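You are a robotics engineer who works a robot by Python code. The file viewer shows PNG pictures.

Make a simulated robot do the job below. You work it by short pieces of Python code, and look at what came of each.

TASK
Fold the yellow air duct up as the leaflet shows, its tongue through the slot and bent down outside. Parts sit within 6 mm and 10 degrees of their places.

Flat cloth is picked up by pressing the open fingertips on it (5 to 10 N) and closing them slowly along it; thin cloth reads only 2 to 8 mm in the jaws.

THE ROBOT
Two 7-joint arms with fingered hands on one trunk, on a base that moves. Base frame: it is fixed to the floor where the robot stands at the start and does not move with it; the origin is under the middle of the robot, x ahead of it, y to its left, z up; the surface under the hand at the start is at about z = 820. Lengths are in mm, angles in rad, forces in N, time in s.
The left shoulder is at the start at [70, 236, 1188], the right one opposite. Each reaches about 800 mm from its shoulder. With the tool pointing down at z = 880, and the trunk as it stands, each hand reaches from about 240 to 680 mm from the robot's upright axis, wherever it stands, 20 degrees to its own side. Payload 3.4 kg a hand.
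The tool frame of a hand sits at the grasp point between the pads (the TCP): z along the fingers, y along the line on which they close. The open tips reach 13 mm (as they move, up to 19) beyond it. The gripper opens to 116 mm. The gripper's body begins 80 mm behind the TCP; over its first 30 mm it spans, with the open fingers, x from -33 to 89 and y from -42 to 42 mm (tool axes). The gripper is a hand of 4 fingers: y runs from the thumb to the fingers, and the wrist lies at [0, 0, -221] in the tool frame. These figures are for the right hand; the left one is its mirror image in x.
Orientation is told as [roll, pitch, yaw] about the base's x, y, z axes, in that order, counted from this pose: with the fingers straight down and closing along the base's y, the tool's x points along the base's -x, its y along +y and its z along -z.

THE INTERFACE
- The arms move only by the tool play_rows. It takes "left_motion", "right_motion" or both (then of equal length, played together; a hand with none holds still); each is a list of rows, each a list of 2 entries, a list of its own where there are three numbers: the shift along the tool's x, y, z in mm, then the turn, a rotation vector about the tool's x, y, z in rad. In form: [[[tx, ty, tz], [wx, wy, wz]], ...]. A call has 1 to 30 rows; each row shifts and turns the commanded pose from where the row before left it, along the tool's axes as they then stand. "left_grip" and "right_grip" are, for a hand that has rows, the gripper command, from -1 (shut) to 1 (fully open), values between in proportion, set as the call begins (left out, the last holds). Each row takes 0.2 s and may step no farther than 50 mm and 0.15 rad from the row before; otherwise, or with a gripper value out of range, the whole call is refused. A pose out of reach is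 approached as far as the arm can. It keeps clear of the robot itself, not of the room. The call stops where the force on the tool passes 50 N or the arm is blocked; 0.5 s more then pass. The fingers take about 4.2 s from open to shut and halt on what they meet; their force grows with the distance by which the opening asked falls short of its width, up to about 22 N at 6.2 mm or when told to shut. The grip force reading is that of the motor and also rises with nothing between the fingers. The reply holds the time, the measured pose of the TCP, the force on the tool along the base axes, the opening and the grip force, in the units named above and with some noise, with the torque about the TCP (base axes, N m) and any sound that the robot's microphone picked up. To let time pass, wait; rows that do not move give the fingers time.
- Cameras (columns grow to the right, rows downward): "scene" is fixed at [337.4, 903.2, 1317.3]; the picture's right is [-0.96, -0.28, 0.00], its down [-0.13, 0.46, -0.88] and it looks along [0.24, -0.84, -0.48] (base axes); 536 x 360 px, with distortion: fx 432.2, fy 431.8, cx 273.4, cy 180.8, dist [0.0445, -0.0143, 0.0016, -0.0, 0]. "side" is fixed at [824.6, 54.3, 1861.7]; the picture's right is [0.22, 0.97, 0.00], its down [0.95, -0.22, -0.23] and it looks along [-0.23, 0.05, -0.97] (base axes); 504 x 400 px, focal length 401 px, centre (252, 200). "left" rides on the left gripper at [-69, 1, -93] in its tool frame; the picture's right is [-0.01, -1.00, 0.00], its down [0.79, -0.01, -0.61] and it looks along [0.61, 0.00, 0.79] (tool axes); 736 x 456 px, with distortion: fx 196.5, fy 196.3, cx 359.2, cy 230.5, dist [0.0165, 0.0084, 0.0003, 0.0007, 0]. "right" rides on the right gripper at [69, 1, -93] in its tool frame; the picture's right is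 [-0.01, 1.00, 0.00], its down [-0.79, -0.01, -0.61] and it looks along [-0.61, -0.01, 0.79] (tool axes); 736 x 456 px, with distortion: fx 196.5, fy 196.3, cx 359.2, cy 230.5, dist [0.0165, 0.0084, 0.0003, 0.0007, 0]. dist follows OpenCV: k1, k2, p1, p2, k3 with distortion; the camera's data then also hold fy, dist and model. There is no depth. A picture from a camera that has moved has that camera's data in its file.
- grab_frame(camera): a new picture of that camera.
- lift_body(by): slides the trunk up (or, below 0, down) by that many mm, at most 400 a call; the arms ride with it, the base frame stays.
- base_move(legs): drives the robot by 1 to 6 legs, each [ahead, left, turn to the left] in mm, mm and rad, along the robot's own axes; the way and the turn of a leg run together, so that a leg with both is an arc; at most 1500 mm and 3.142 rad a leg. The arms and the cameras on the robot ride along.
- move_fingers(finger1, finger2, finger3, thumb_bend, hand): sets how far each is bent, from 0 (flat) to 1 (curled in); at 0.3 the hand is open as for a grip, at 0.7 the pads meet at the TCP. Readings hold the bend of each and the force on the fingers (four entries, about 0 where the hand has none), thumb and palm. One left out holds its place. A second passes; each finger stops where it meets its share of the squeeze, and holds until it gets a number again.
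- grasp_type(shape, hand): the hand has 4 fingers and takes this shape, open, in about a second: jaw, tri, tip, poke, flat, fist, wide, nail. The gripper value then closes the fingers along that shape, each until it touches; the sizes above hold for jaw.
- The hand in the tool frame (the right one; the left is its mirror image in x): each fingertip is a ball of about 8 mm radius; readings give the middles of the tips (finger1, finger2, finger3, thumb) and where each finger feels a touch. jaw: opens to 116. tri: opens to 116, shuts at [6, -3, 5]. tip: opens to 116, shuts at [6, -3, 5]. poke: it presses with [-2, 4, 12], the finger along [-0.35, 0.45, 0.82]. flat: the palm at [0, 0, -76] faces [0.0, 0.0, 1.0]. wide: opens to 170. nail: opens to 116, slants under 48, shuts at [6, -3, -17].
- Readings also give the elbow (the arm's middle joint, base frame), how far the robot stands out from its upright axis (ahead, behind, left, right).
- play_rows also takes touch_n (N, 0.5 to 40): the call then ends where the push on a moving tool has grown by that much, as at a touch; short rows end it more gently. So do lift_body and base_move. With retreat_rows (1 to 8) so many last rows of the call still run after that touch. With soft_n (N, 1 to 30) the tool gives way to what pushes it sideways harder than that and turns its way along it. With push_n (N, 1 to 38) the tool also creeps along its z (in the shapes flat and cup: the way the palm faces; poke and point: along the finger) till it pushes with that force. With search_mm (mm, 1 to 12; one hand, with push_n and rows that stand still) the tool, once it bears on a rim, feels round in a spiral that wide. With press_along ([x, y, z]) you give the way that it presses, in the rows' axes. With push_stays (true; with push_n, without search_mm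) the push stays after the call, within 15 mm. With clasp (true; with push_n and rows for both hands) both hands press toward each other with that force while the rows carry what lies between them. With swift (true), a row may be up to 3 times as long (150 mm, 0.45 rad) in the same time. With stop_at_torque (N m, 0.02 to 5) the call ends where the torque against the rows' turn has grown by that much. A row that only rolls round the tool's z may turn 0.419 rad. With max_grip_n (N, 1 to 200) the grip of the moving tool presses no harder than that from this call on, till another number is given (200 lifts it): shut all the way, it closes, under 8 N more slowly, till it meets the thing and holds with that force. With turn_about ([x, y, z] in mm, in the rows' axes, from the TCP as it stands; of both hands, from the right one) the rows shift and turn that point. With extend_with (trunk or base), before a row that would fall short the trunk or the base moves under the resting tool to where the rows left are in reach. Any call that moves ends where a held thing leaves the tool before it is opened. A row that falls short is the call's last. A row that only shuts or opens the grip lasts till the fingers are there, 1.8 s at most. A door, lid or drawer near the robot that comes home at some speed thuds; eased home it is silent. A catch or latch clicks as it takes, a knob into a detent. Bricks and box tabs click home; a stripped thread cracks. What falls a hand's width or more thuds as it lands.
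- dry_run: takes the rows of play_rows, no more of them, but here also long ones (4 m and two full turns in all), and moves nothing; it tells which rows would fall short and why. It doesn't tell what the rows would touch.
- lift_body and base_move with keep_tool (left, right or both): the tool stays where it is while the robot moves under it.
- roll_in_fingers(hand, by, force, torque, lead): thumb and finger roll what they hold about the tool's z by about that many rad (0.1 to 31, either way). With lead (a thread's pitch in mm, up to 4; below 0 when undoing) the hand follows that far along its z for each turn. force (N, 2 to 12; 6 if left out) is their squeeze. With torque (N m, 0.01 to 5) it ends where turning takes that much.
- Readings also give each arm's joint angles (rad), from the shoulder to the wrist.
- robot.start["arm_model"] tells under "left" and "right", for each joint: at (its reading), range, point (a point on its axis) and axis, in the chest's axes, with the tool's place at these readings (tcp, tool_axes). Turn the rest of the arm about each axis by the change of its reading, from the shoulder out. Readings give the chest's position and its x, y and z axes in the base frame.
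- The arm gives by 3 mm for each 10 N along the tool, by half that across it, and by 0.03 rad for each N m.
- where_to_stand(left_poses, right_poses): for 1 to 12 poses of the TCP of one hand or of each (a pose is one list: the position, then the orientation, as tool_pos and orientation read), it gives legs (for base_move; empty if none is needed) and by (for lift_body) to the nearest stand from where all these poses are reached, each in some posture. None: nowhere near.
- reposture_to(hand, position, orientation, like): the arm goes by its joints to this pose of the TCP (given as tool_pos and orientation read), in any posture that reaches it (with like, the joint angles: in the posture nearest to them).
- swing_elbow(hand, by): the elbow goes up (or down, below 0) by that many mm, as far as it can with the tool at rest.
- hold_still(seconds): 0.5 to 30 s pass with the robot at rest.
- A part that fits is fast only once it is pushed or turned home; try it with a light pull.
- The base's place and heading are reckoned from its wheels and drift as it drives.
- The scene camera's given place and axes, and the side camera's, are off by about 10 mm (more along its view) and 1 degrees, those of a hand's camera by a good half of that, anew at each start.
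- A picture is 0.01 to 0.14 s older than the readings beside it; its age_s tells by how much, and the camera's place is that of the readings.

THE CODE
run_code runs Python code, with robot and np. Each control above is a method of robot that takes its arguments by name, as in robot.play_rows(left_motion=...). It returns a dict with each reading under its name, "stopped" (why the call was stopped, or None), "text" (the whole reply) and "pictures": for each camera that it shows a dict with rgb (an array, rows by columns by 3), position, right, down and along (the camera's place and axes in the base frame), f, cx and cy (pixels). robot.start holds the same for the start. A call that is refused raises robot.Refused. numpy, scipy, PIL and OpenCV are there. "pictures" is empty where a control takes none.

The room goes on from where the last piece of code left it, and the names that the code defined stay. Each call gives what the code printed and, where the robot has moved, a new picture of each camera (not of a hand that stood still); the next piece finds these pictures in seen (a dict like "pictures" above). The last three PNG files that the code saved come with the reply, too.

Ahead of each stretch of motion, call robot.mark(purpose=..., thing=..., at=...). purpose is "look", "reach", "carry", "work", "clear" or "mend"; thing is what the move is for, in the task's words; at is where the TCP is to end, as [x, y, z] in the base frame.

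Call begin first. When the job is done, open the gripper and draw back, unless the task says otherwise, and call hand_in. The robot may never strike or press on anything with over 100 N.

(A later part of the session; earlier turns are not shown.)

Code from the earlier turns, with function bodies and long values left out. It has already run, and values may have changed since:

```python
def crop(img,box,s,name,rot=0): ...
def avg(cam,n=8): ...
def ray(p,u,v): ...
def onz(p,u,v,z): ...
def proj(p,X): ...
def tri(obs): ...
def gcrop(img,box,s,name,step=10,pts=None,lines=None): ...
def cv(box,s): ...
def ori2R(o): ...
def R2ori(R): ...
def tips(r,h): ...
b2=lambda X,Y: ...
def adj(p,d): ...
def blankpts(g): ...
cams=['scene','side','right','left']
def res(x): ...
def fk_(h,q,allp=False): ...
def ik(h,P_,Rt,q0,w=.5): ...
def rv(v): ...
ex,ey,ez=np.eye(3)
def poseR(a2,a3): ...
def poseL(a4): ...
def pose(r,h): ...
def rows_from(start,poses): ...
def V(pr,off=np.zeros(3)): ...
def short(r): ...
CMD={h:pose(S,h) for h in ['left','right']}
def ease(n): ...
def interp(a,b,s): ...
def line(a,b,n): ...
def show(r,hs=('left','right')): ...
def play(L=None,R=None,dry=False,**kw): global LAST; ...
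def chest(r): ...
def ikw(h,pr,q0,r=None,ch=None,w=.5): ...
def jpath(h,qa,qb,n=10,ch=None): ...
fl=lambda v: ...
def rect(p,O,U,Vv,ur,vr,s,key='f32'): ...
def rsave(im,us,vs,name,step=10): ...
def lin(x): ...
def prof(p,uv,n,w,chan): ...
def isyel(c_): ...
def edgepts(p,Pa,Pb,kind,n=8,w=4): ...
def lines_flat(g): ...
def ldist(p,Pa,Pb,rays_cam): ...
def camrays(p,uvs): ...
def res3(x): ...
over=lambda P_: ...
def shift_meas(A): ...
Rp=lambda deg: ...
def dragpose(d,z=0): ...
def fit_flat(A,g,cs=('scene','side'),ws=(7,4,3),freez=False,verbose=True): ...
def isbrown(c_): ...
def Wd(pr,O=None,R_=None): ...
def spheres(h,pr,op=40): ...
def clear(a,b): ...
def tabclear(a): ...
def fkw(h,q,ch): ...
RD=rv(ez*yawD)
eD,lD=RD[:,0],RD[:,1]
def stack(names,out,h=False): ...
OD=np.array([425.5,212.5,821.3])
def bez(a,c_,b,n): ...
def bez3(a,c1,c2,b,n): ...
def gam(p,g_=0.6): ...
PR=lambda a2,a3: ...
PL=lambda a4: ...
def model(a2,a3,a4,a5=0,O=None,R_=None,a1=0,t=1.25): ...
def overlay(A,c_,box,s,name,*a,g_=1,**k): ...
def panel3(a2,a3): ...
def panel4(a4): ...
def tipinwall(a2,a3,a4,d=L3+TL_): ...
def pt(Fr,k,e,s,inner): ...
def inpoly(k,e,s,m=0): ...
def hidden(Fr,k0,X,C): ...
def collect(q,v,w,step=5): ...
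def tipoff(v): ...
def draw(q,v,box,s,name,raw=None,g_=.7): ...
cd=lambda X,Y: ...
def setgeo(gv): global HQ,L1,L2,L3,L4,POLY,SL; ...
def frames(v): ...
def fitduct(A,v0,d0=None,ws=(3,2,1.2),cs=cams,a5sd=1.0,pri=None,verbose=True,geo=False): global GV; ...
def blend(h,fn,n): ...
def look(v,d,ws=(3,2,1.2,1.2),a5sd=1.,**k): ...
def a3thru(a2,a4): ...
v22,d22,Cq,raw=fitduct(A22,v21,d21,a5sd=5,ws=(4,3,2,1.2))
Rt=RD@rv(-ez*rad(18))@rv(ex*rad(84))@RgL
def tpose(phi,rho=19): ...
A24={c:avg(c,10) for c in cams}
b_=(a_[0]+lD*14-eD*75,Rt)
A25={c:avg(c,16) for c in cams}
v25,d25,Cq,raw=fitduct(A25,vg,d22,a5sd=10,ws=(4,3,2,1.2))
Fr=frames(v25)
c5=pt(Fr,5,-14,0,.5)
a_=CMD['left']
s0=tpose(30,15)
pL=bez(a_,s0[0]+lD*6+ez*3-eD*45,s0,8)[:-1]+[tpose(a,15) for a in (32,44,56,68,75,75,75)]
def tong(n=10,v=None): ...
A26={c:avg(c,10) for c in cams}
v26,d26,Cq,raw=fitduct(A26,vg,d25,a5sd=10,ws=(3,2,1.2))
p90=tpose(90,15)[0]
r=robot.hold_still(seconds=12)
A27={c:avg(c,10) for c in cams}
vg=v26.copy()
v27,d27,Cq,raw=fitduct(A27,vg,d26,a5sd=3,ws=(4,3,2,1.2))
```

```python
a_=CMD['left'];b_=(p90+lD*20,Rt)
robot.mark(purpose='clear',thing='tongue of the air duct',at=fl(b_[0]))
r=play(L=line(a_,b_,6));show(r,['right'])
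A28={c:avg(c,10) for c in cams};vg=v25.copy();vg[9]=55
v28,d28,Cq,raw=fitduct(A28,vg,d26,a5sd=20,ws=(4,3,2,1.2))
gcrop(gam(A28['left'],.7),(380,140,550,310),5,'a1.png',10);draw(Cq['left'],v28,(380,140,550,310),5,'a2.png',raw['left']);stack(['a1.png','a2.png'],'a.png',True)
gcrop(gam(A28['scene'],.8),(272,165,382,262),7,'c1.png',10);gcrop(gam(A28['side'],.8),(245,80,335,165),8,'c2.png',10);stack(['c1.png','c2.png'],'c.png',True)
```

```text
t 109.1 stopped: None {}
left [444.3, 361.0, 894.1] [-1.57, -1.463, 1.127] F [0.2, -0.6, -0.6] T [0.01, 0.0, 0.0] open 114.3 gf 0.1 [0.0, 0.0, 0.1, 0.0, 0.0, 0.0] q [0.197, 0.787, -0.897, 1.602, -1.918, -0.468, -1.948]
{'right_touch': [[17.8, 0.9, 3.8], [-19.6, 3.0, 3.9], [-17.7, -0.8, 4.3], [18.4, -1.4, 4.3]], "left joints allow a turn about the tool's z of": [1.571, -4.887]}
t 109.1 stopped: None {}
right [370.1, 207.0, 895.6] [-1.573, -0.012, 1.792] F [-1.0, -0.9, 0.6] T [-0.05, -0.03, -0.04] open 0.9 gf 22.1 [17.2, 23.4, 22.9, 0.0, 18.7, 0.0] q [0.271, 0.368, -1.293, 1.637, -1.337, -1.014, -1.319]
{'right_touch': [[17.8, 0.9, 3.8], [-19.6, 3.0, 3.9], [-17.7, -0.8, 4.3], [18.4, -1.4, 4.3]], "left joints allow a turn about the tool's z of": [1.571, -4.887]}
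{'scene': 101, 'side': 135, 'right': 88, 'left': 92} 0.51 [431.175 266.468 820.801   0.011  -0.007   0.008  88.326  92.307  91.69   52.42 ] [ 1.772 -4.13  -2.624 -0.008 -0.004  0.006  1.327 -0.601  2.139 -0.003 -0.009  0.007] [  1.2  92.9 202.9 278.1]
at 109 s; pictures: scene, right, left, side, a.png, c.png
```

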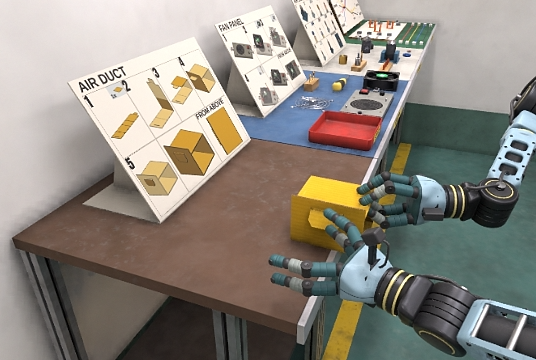

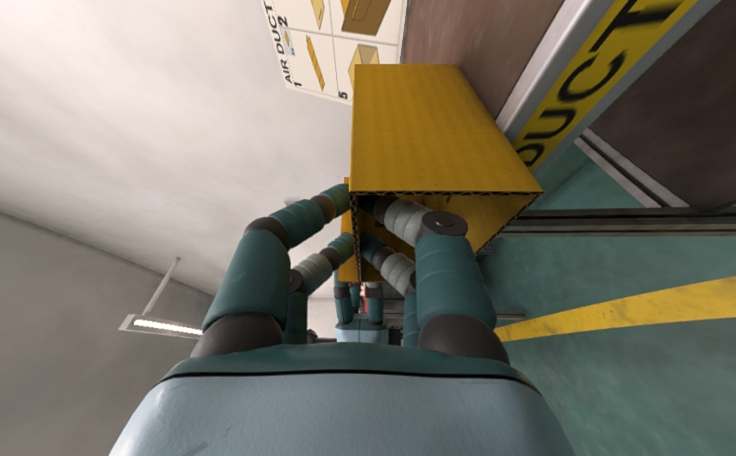

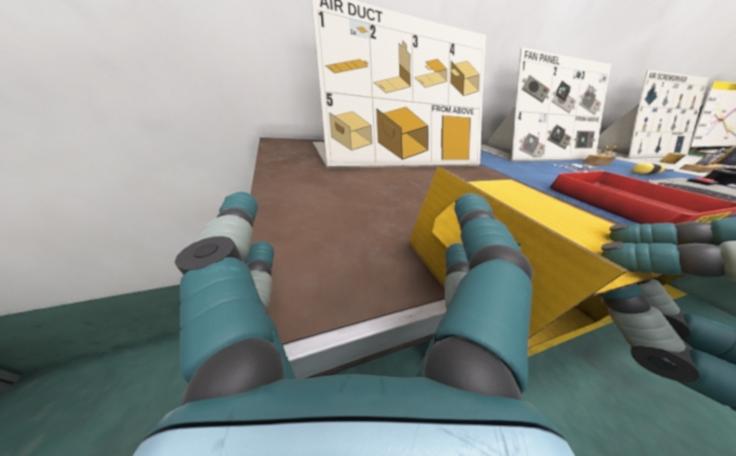

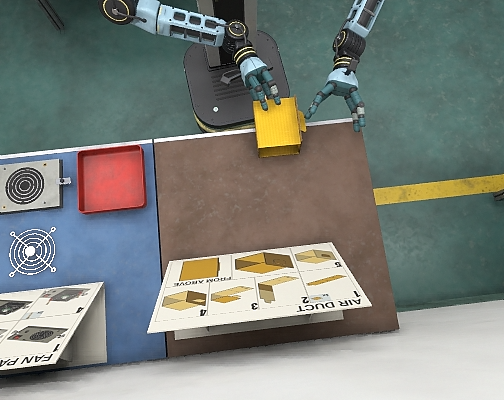

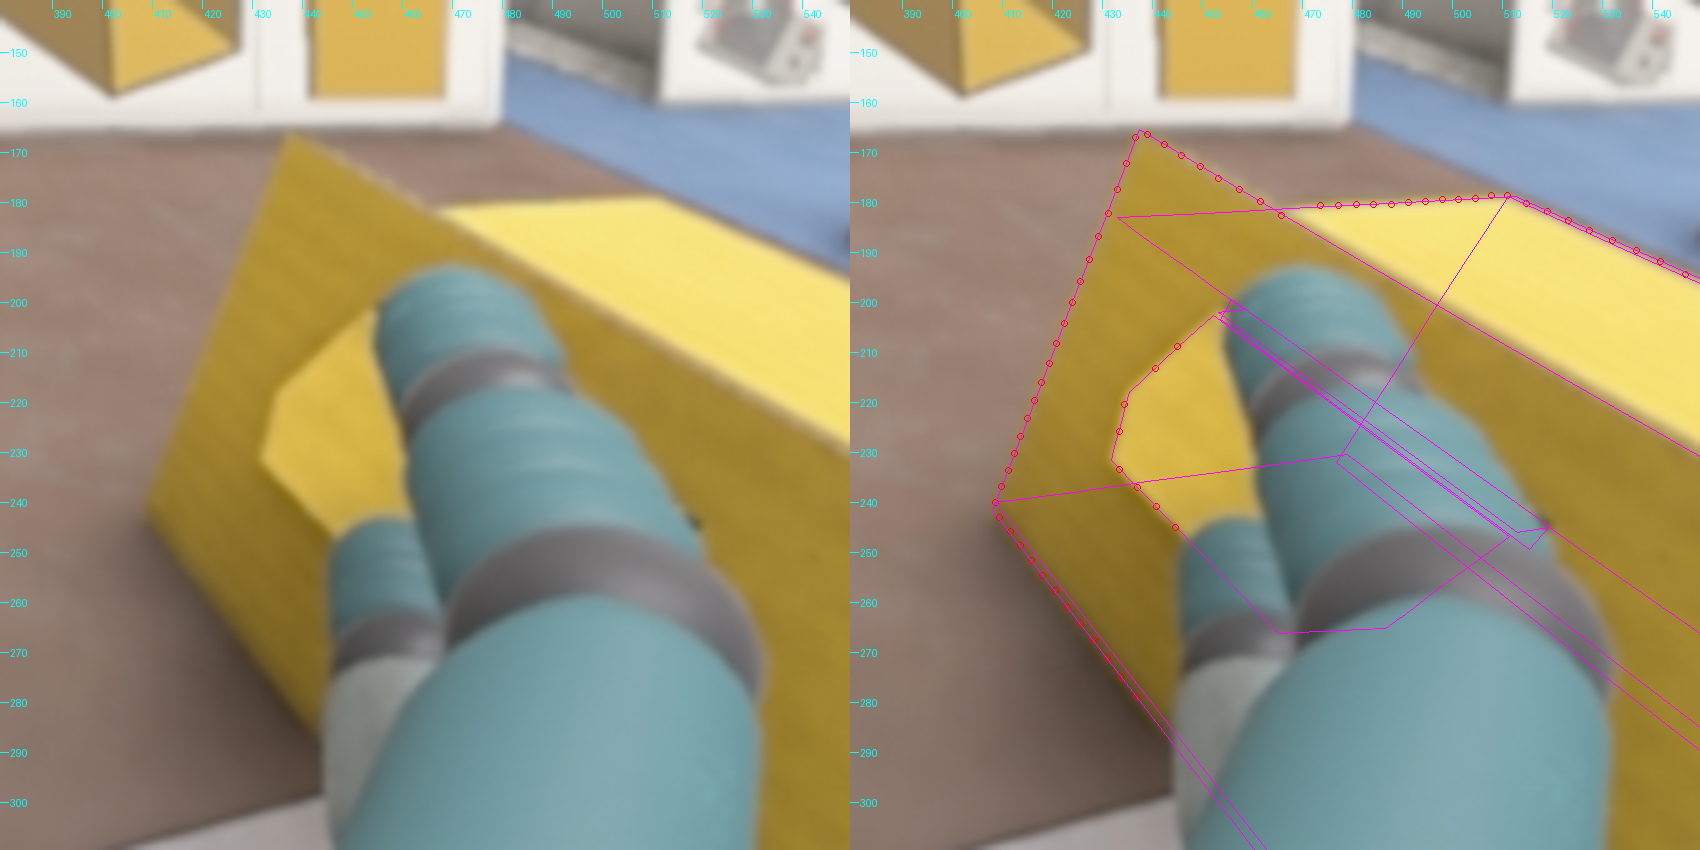

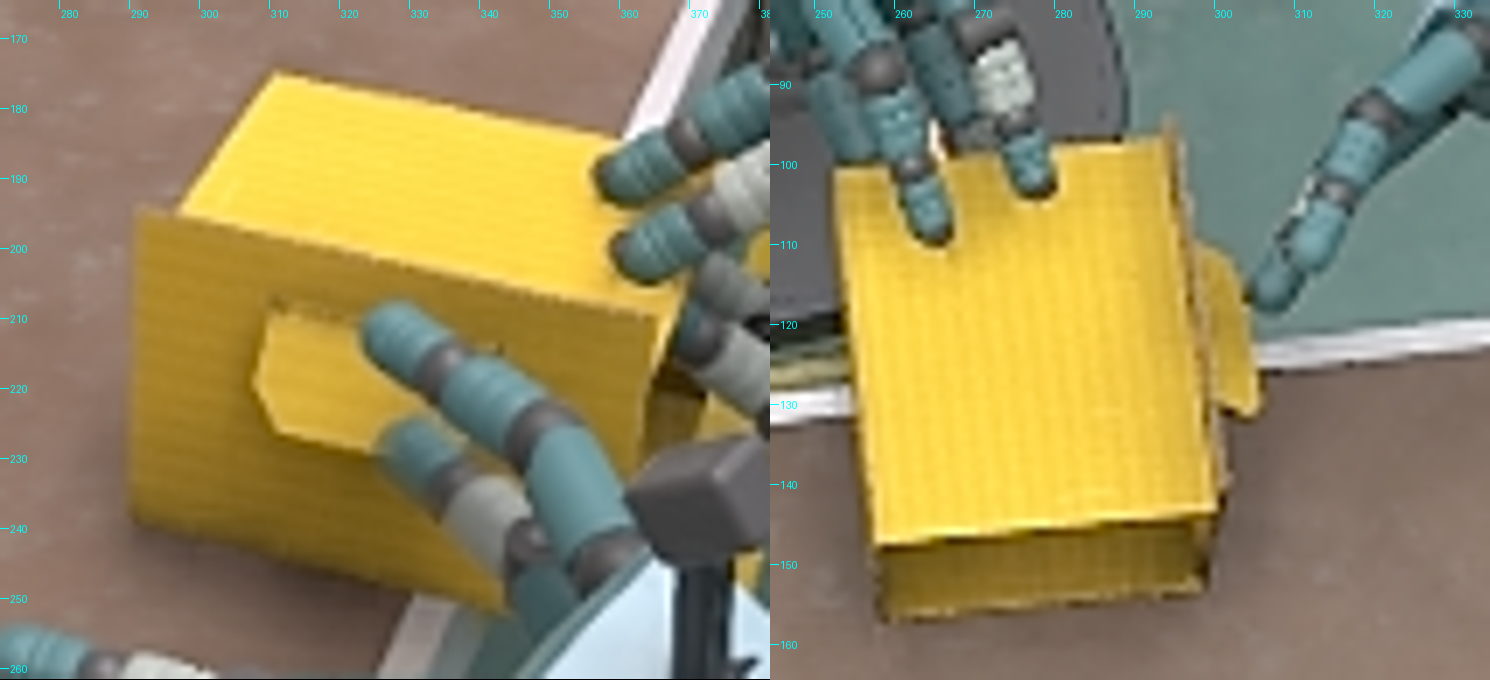

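```python
import time;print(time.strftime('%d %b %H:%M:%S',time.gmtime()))
pp=tpose(90,17)[0]
robot.mark(purpose='work',thing='tongue of the air duct',at=fl(pp-lD*6))
r=play(L=line(CMD['left'],(pp-lD*6,Rt),7))
for i in range(2):
    r=robot.hold_still(seconds=30);print(r['t'],r['left_mean force'],r['left_finger forces'],r['left_touch'],r['right_mean force'],r.get('heard'))
A29={c:avg(c,10) for c in cams}
robot.mark(purpose='clear',thing='tongue of the air duct',at=fl(pp+lD*18))
r=play(L=line(CMD['left'],(pp+lD*18,Rt),6));show(r,['right'])
def meas(a5):
    A={c:avg(c,10) for c in cams};vg=v28.copy();vg[9]=a5
    v,d,Cq,raw=fitduct(A,vg,d28,a5sd=20,ws=(4,3,2,1.2))
    gcrop(gam(A['left'],.7),(380,140,550,310),5,'a1.png',10);draw(Cq['left'],v,(380,140,550,310),5,'a2.png',raw['left']);stack(['a1.png','a2.png'],'a.png',True)
    gcrop(gam(A['scene'],.8),(272,165,382,262),7,'c1.png',10);gcrop(gam(A['side'],.8),(245,80,335,165),8,'c2.png',10);stack(['c1.png','c2.png'],'c.png',True)
    return A,v,d
A30,v30,d30=meas(60)
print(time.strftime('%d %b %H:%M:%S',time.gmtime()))
```

```text
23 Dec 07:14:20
t 111.3 stopped: None {}
left [441.8, 336.8, 891.4] [-1.573, -1.465, 1.132] F [0.4, 6.1, 2.1] T [0.01, 0.01, -0.08] open 114.3 gf 0.0 [0.1, 0.1, 5.7, 0.0, 0.0, 0.0] q [0.173, 0.723, -0.876, 1.611, -1.887, -0.447, -2.046]
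{'left_touch': [None, None, [22.9, -67.9, 13.4], None], 'right_touch': [[18.2, 0.9, 4.4], [-18.8, 2.7, 3.5], [-18.3, -1.4, 3.7], [18.1, -1.9, 3.3]], "left joints allow a turn about the tool's z of": [1.571, -5.061]}
141.3 [4.66, 10.43, -0.14] [0.0, 0.0, 11.0, 0.1, 0.0, 0.0] [None, None, [23.7, -73.1, 10.4], None] [-4.38, -10.04, 2.45] None
171.3 [4.51, 10.55, -0.21] [0.0, 0.0, 9.8, 0.0, 0.1, 0.0] [None, None, [23.1, -73.8, 10.4], None] [-4.5, -10.33, 2.8] None
t 173.2 stopped: None {}
left [444.7, 360.4, 890.7] [-1.571, -1.463, 1.129] F [0.9, -0.1, 0.4] T [0.02, 0.02, 0.01] open 115.4 gf 0.0 [0.1, 0.0, 0.1, 0.0, 0.0, 0.1] q [0.199, 0.78, -0.902, 1.592, -1.927, -0.473, -1.943]
{'right_touch': [[17.9, 1.3, 4.1], [-19.4, 2.1, 3.7], [-17.4, -1.7, 4.4], [19.2, -2.3, 3.6]], "left joints allow a turn about the tool's z of": [1.571, -4.887]}
t 173.2 stopped: None {}
right [370.6, 207.0, 895.2] [-1.574, -0.011, 1.794] F [-0.6, -0.5, 0.8] T [-0.06, 0.01, -0.05] open 1.2 gf 22.0 [17.7, 23.4, 22.6, 0.1, 19.1, 0.1] q [0.271, 0.367, -1.293, 1.635, -1.337, -1.014, -1.318]
{'right_touch': [[17.9, 1.3, 4.1], [-19.4, 2.1, 3.7], [-17.4, -1.7, 4.4], [19.2, -2.3, 3.6]], "left joints allow a turn about the tool's z of": [1.571, -4.887]}
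{'scene': 99, 'side': 133, 'right': 89, 'left': 89} 0.57 [431.119 265.073 820.503   0.009  -0.005   0.005  89.076  91.477  90.902  52.299] [ 1.097 -5.217 -2.742 -0.005 -0.005  0.003  0.124 -0.981  1.52  -0.006 -0.004  0.004] [  1.2  92.9 202.9 278.1]
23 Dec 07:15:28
at 174 s; pictures: scene, side, a.png, c.png
```

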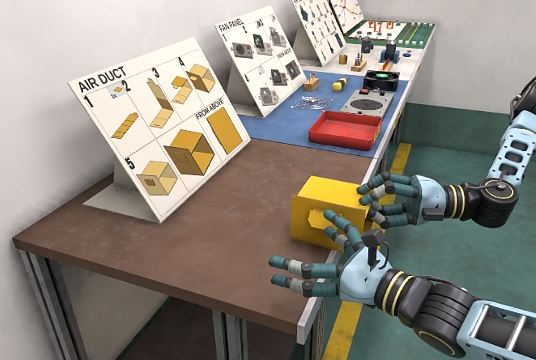

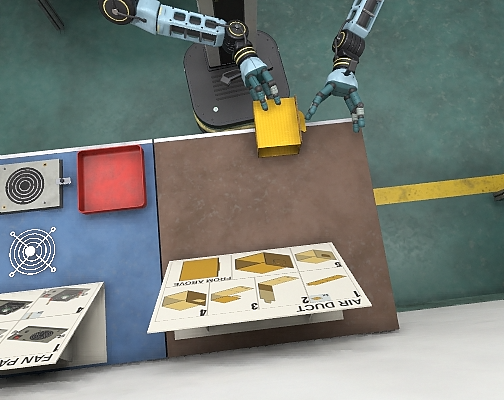

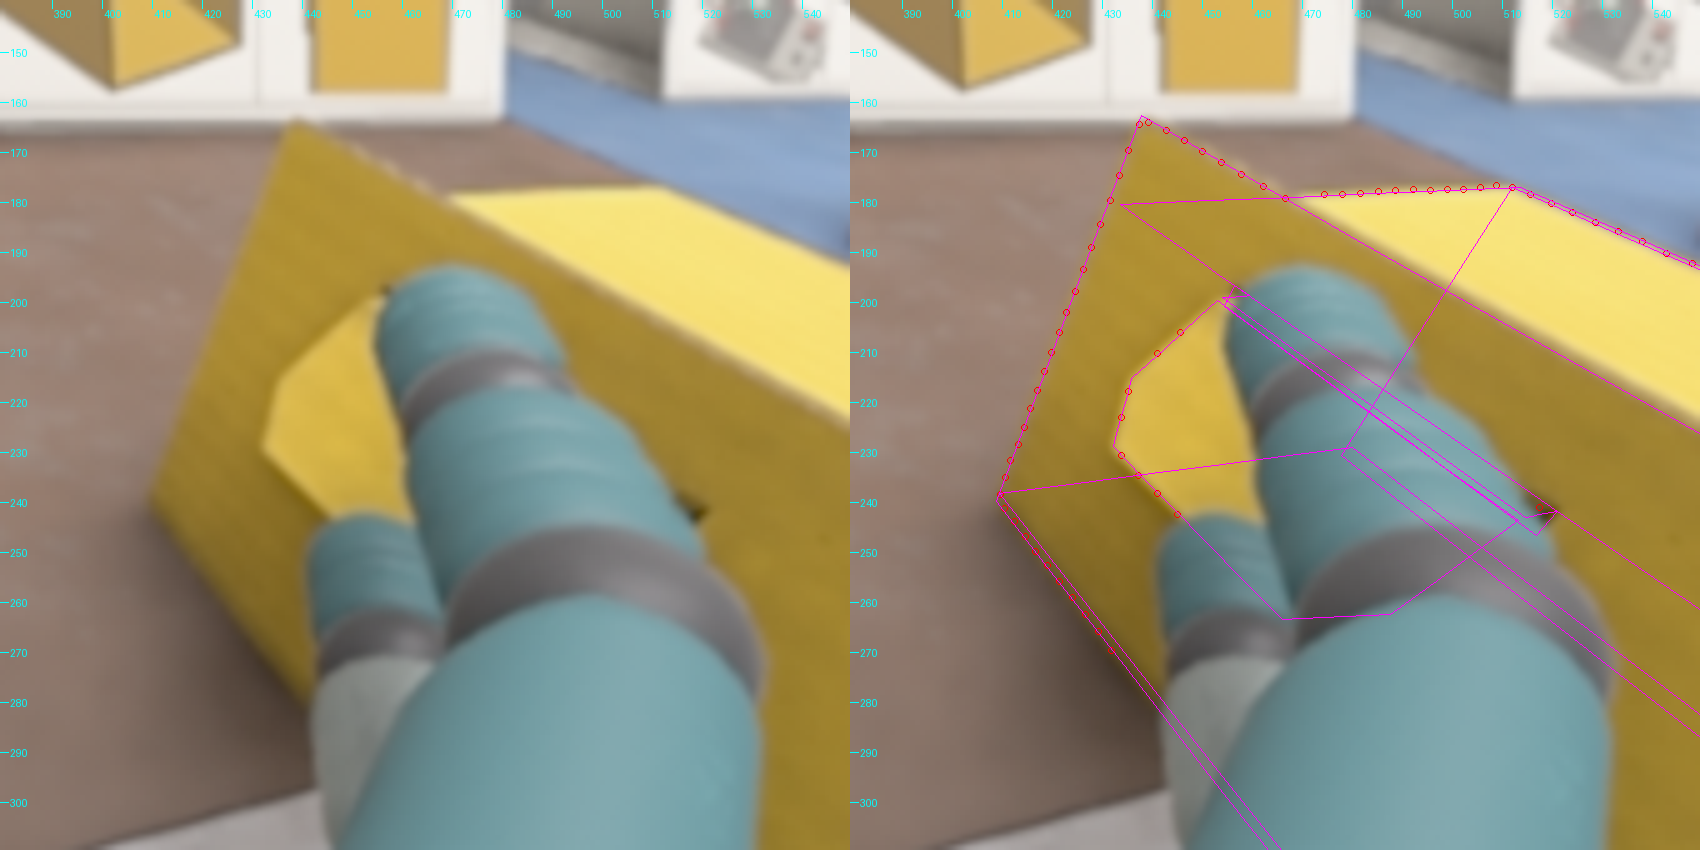

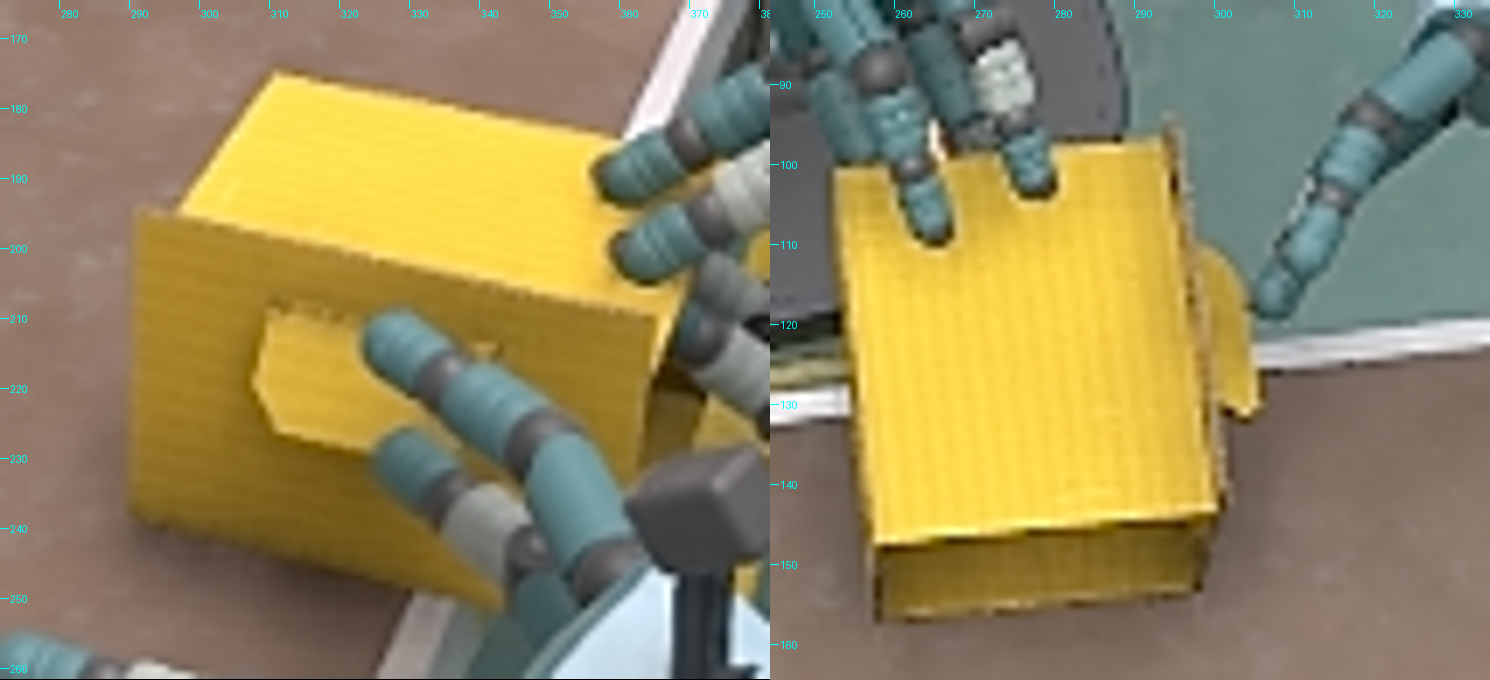

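```python
names=[]
for i,(A,vs_) in enumerate(((A24,v22),(A27,v27),(A29,v27),(A26,v26))):
    vg=vs_.copy();vg[9]=91 if i<3 else 75
    v,d,Cq,raw=fitduct(A,vg,d27,a5sd=1,ws=(4,3,2,1.2))
    o,R4,_=frames(v)[4];col=[]
    for c_ in('left','scene'):
        im,us,vs=rect(Cq[c_],o,-R4[:,0],-R4[:,1],(-45,5),(-90,-30),8)
        y=im[...,0]+im[...,1];m=np.median(y[:,:60]);y=np.clip(128+(y/m-1)*1100,0,255)
        rsave(np.dstack([y]*3),us,vs,f't{c_}.png',10);col.append(f't{c_}.png')
    stack(col,f'u{i}.png');names.append(f'u{i}.png')
stack(names,'a.png',True)
```

```text
{'scene': 88, 'side': 107, 'right': 86, 'left': 91} 0.53 [432.53  264.732 820.961   0.012  -0.009  -0.014  88.403  92.044  90.716  91.   ] [ 0.101 -4.467 -2.24  -0.006 -0.001  0.004 -0.025  0.807  0.738 -0.002 -0.008  0.006] [  1.2  92.9 202.9 278.1]
{'scene': 88, 'side': 100, 'right': 96, 'left': 87} 0.53 [432.465 260.198 821.117   0.011  -0.013  -0.034  88.362  92.148  91.579  91.   ] [ 1.624 -4.217 -1.664 -0.01  -0.006  0.002 -0.545 -0.199  0.282 -0.007 -0.006  0.007] [  1.2  92.9 202.9 278.1]
{'scene': 91, 'side': 108, 'right': 94, 'left': 84} 0.53 [431.575 260.957 820.935   0.011  -0.009  -0.021  89.018  91.384  90.82   91.   ] [ 1.496 -4.971 -2.341 -0.006 -0.004  0.002 -0.427 -0.633 -0.277 -0.009 -0.003  0.007] [  1.2  92.9 202.9 278.1]
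{'scene': 89, 'side': 118, 'right': 90, 'left': 86} 0.55 [431.812 266.193 820.961   0.012  -0.01    0.001  88.31   92.002  90.535  75.   ] [ 1.181 -3.632 -1.275 -0.006 -0.004  0.002 -0.386 -1.717  0.56  -0.007 -0.004  0.006] [  1.2  92.9 202.9 278.1]
at 174 s; pictures: a.png
```

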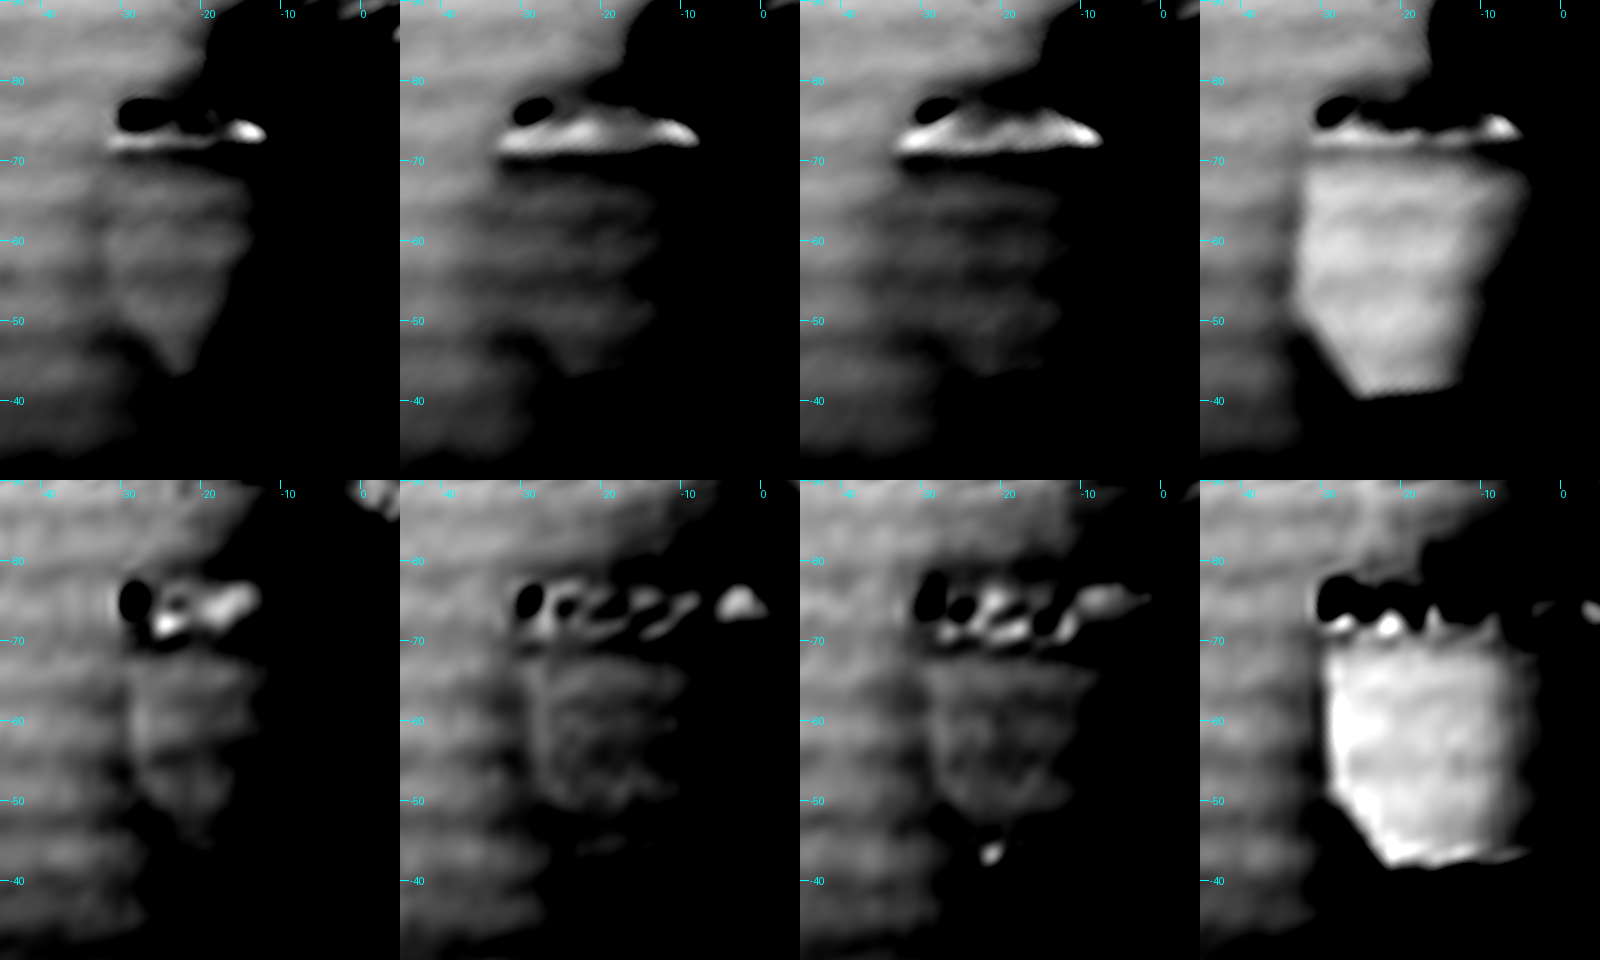

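```python
c5=pt(frames(v30),5,-20,0,.5)
q1=tpose(90,3)[0];q2=tpose(90,16)[0]
robot.mark(purpose='work',thing='tongue of the air duct',at=fl(q2-lD*15))
pL=bez(CMD['left'],tpose(70,12)[0],(tpose(90,6)[0]-lD*1,Rt),5)[:-1]+[(tpose(90,6)[0]-lD*a,Rt) for a in (2,6,10,13,15,15)]+[(tpose(90,6)[0]-lD*15,Rt)]*6
r=play(L=pL);show(r,['right'])
if not r['stopped'] and min(r['right_finger forces'][:3])>10:
    r=play(L=line(CMD['left'],(q2-lD*15,Rt),6)+[(q2-lD*15,Rt)]*10);show(r,['right'])
    A31={c:avg(c,6) for c in cams}
robot.mark(purpose='clear',thing='tongue of the air duct',at=fl(q2+lD*19))
r=play(L=line(CMD['left'],(q2+lD*19,Rt),8));show(r,['right'])
A32,v32,d32=meas(55)
```

```text
t 177.3 stopped: None {}
left [435.4, 333.6, 901.4] [-1.561, -1.48, 1.13] F [7.2, 16.0, -3.0] T [0.43, -0.13, 0.06] open 113.4 gf 0.0 [0.1, 0.0, 17.3, 0.1, 0.0, 0.0] q [0.126, 0.716, -0.822, 1.67, -1.824, -0.415, -2.157]
{'left_mean force': [3.67, 13.5, -1.5], 'left_touch': [None, None, [23.5, -68.9, 11.3], None], 'right_mean force': [-3.43, -13.26, 1.87], 'right_touch': [[18.4, 1.0, 3.4], [-19.6, 0.6, 3.6], [-18.8, -1.8, 4.1], [18.9, -1.8, 4.4]], "left joints allow a turn about the tool's z of": [1.571, -5.061]}
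t 177.3 stopped: None {}
right [369.1, 201.3, 895.7] [-1.575, -0.007, 1.776] F [-6.2, -15.9, 3.1] T [-0.07, -0.06, -0.37] open 1.6 gf 21.9 [20.0, 22.5, 22.4, 0.0, 22.6, 0.1] q [0.264, 0.372, -1.292, 1.641, -1.34, -1.028, -1.321]
{'left_mean force': [3.67, 13.5, -1.5], 'left_touch': [None, None, [23.5, -68.9, 11.3], None], 'right_mean force': [-3.43, -13.26, 1.87], 'right_touch': [[18.4, 1.0, 3.4], [-19.6, 0.6, 3.6], [-18.8, -1.8, 4.1], [18.9, -1.8, 4.4]], "left joints allow a turn about the tool's z of": [1.571, -5.061]}
t 180.8 stopped: None {}
left [438.4, 333.5, 895.0] [-1.621, -1.463, 1.185] F [5.0, 20.6, 5.0] T [-0.08, 0.06, -0.02] open 114.6 gf 0.2 [0.1, 0.0, 20.4, 0.0, 0.0, 0.0] q [0.15, 0.71, -0.857, 1.63, -1.864, -0.443, -2.087]
{'left_mean force': [5.29, 19.47, 6.78], 'left_touch': [None, None, [23.1, -70.5, 11.4], None], 'right_mean force': [-5.23, -17.26, 2.79], 'right_touch': [[19.0, 1.1, 3.4], [-18.6, 1.4, 2.7], [-19.2, -1.9, 4.2], [19.0, -1.7, 3.0]], "left joints allow a turn about the tool's z of": [1.571, -5.061]}
t 180.8 stopped: None {}
right [369.0, 201.3, 895.6] [-1.574, -0.006, 1.773] F [-6.2, -17.3, 2.5] T [-0.08, -0.02, -0.49] open 1.7 gf 22.6 [23.9, 20.1, 20.2, 0.0, 26.5, 0.0] q [0.264, 0.372, -1.29, 1.639, -1.337, -1.031, -1.325]
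{'left_mean force': [5.29, 19.47, 6.78], 'left_touch': [None, None, [23.1, -70.5, 11.4], None], 'right_mean force': [-5.23, -17.26, 2.79], 'right_touch': [[19.0, 1.1, 3.4], [-18.6, 1.4, 2.7], [-19.2, -1.9, 4.2], [19.0, -1.7, 3.0]], "left joints allow a turn about the tool's z of": [1.571, -5.061]}
t 182.9 stopped: None {}
left [437.8, 361.0, 891.4] [-1.557, -1.461, 1.11] F [-3.9, -0.8, 0.0] T [-0.02, 0.06, -0.28] open 115.6 gf 0.0 [0.0, 0.0, 3.8, 0.0, 0.1, 0.1] q [0.18, 0.794, -0.897, 1.616, -1.923, -0.476, -1.948]
{'left_touch': [None, None, [14.7, -80.0, 5.9], None], 'right_touch': [[17.6, 0.7, 3.8], [-19.1, 1.8, 4.7], [-17.8, -1.0, 3.7], [19.2, -2.2, 3.1]], "left joints allow a turn about the tool's z of": [1.571, -4.887]}
t 182.9 stopped: None {}
right [371.9, 206.3, 896.2] [-1.573, -0.013, 1.788] F [3.6, 0.0, 0.1] T [0.01, -0.01, -0.29] open 1.6 gf 22.2 [22.9, 19.6, 18.8, 0.0, 23.1, 0.0] q [0.271, 0.363, -1.292, 1.63, -1.337, -1.016, -1.318]
{'left_touch': [None, None, [14.7, -80.0, 5.9], None], 'right_touch': [[17.6, 0.7, 3.8], [-19.1, 1.8, 4.7], [-17.8, -1.0, 3.7], [19.2, -2.2, 3.1]], "left joints allow a turn about the tool's z of": [1.571, -4.887]}
{'scene': 109, 'side': 118, 'right': 96, 'left': 99} 0.52 [435.301 263.706 821.907   0.018  -0.018  -0.029  89.278  91.392  90.834  45.145] [ 1.257 -4.671 -2.999 -0.013 -0.004  0.003  0.87  -0.573  1.865 -0.    -0.006  0.004] [  1.2  92.9 202.9 278.1]
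at 183 s; pictures: scene, left, side, a.png, c.png
```

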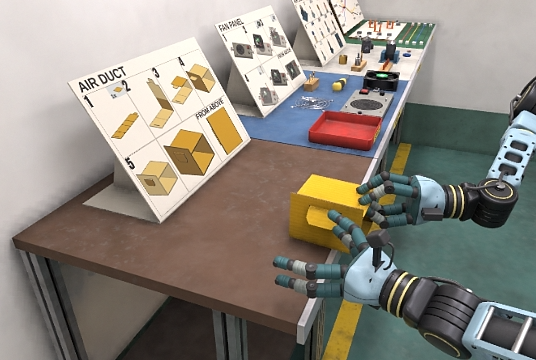

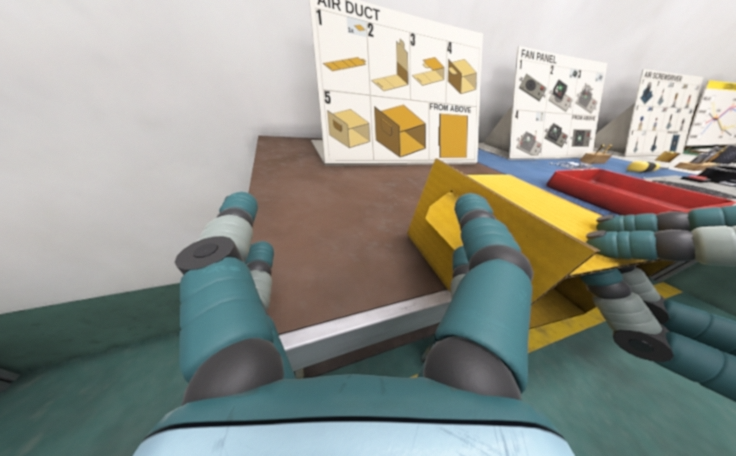

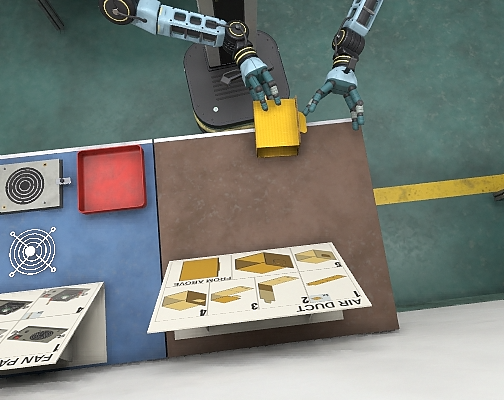

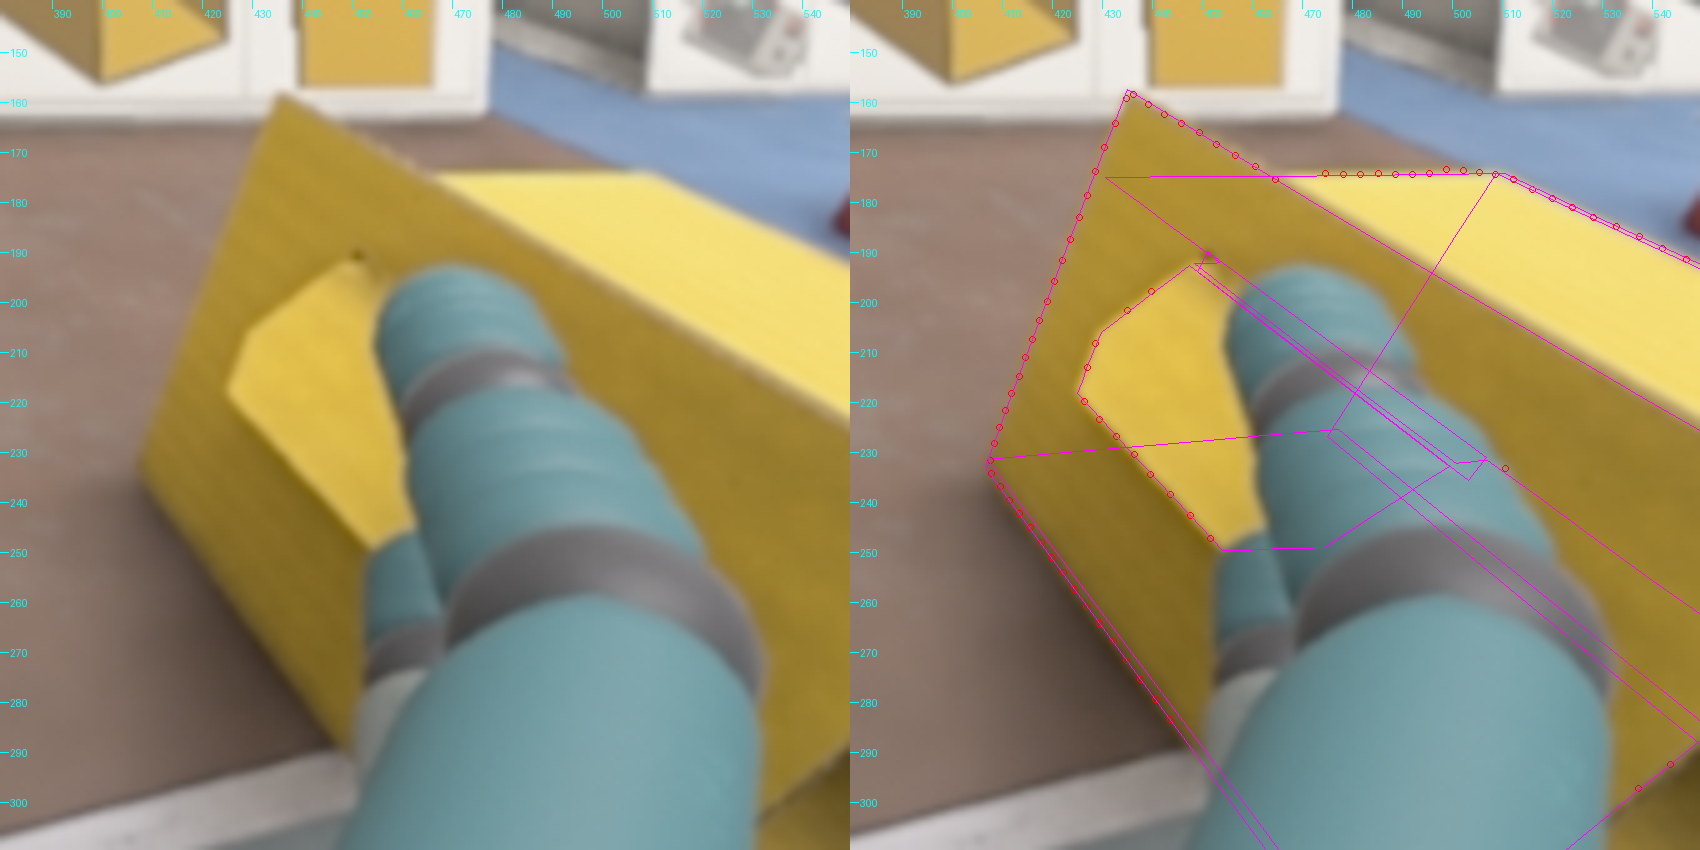

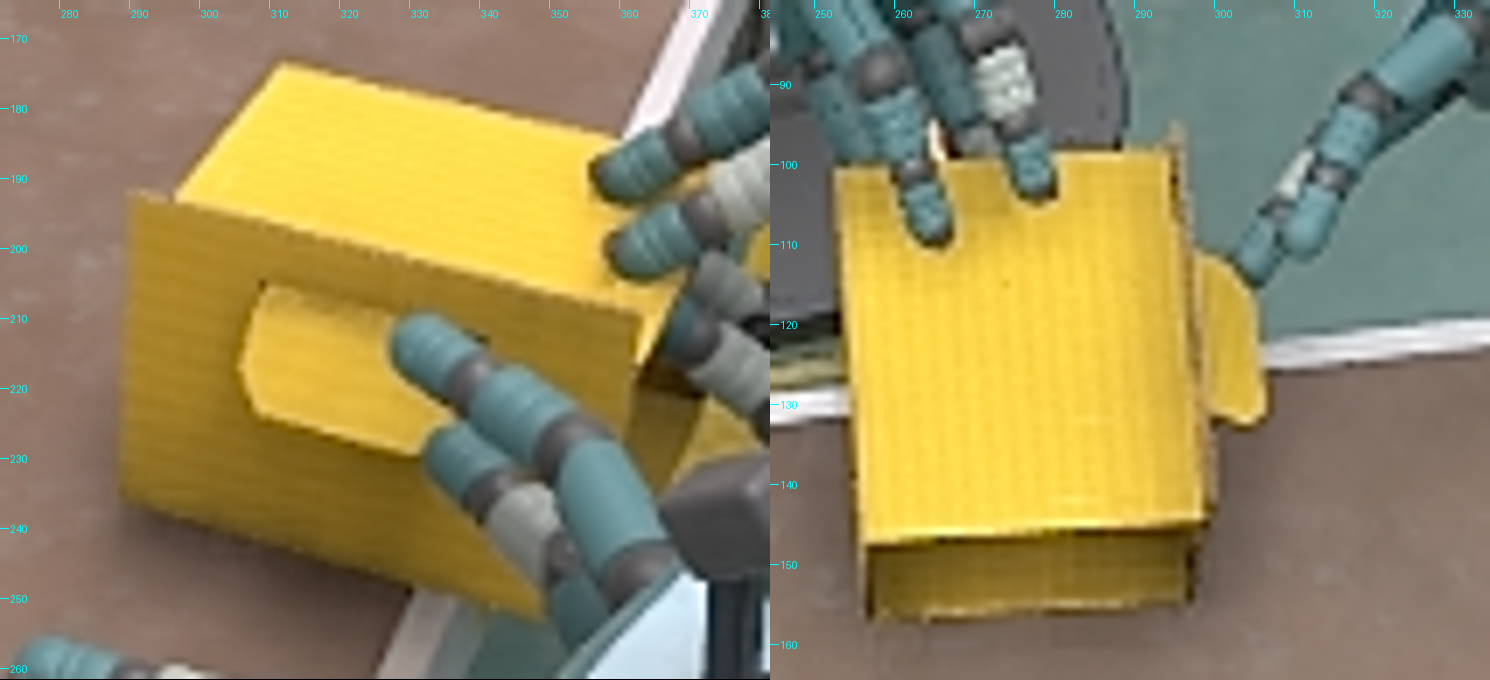

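```python
a_=CMD['left'];b_=(a_[0]-eD*16,Rt)
robot.mark(purpose='mend',thing='tongue of the air duct',at=fl(b_[0]))
r=play(L=line(a_,b_,4)+[b_]*2);show(r,['right']);print(r['left_fingertips'])
A33,v33,d33=meas(52)
names=[]
for i,(A,vs_) in enumerate(((A24,v22),(A29,v27),(A31,v27))):
    vg=vs_.copy();vg[9]=91
    v,d,Cq,raw=fitduct(A,vg,d27,a5sd=1,ws=(5,4,3,2,1.2))
    o,R4,_=frames(v)[4];col=[]
    for c_ in('left','scene'):
        im,us,vs=rect(Cq[c_],o,-R4[:,0],-R4[:,1],(-45,15),(-90,-30),6)
        y=im[...,0]+im[...,1];m=np.median(y[:,:45]);y=np.clip(128+(y/m-1)*900,0,255)
        rsave(np.dstack([y]*3),us,vs,f't{c_}.png',10);col.append(f't{c_}.png')
    stack(col,f'u{i}.png');names.append(f'u{i}.png')
stack(names,'b.png',True)
```

```text
t 184.3 stopped: None {}
left [423.0, 363.9, 892.0] [-1.569, -1.464, 1.129] F [-0.6, 0.0, 0.4] T [0.04, -0.02, 0.01] open 114.6 gf 0.1 [0.0, 0.0, 0.1, 0.0, 0.0, 0.0] q [0.127, 0.822, -0.878, 1.665, -1.902, -0.496, -1.984]
{'left_mean force': [-0.03, 0.07, 0.3], 'right_mean force': [-0.45, -0.24, 0.56], 'right_touch': [[18.3, 1.2, 3.7], [-18.9, 2.5, 4.2], [-17.3, -1.0, 4.5], [18.0, -2.8, 2.9]], "left joints allow a turn about the tool's z of": [1.571, -5.061]}
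t 184.3 stopped: None {}
right [370.9, 206.9, 895.8] [-1.573, -0.011, 1.794] F [-0.4, -0.1, 0.0] T [-0.03, -0.02, -0.01] open 1.6 gf 21.7 [21.3, 20.3, 20.3, 0.0, 22.3, 0.0] q [0.271, 0.368, -1.293, 1.635, -1.337, -1.012, -1.318]
{'left_mean force': [-0.03, 0.07, 0.3], 'right_mean force': [-0.45, -0.24, 0.56], 'right_touch': [[18.3, 1.2, 3.7], [-18.9, 2.5, 4.2], [-17.3, -1.0, 4.5], [18.0, -2.8, 2.9]], "left joints allow a turn about the tool's z of": [1.571, -5.061]}
[[-18.6, 65.8, 4.6], [20.3, 66.5, 5.3], [18.4, -66.7, 5.4], [-18.6, -66.4, 3.6]]
{'scene': 109, 'side': 131, 'right': 87, 'left': 105} 0.49 [432.252 264.81  821.152   0.013  -0.012  -0.003  89.333  91.21   90.699  50.621] [ 2.037 -4.447 -2.638 -0.007 -0.001  0.003  1.256  1.069  3.115 -0.002 -0.006  0.003] [  1.2  92.9 202.9 278.1]
{'scene': 88, 'side': 107, 'right': 86, 'left': 92} 0.52 [432.529 264.724 820.948   0.012  -0.009  -0.014  88.401  92.044  90.739  91.   ] [ 0.101 -4.449 -2.238 -0.006 -0.001  0.004  0.069  0.795  0.689 -0.002 -0.008  0.006] [  1.2  92.9 202.9 278.1]
{'scene': 91, 'side': 107, 'right': 94, 'left': 85} 0.51 [431.576 260.985 820.957   0.011  -0.009  -0.02   89.013  91.39   90.814  91.   ] [ 1.536 -4.994 -2.382 -0.007 -0.005  0.002 -0.433 -0.638 -0.311 -0.009 -0.003  0.007] [  1.2  92.9 202.9 278.1]
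{'scene': 88, 'side': 99, 'right': 97, 'left': 87} 0.51 [433.802 255.803 820.847   0.01   -0.011  -0.06   89.134  91.482  90.866  91.   ] [ 0.513 -3.829 -1.51  -0.006 -0.008 -0.002 -0.63  -1.017  0.437 -0.006 -0.002  0.007] [  1.2  92.9 202.9 278.1]
at 184 s; pictures: scene, left, side, a.png, c.png, b.png
```

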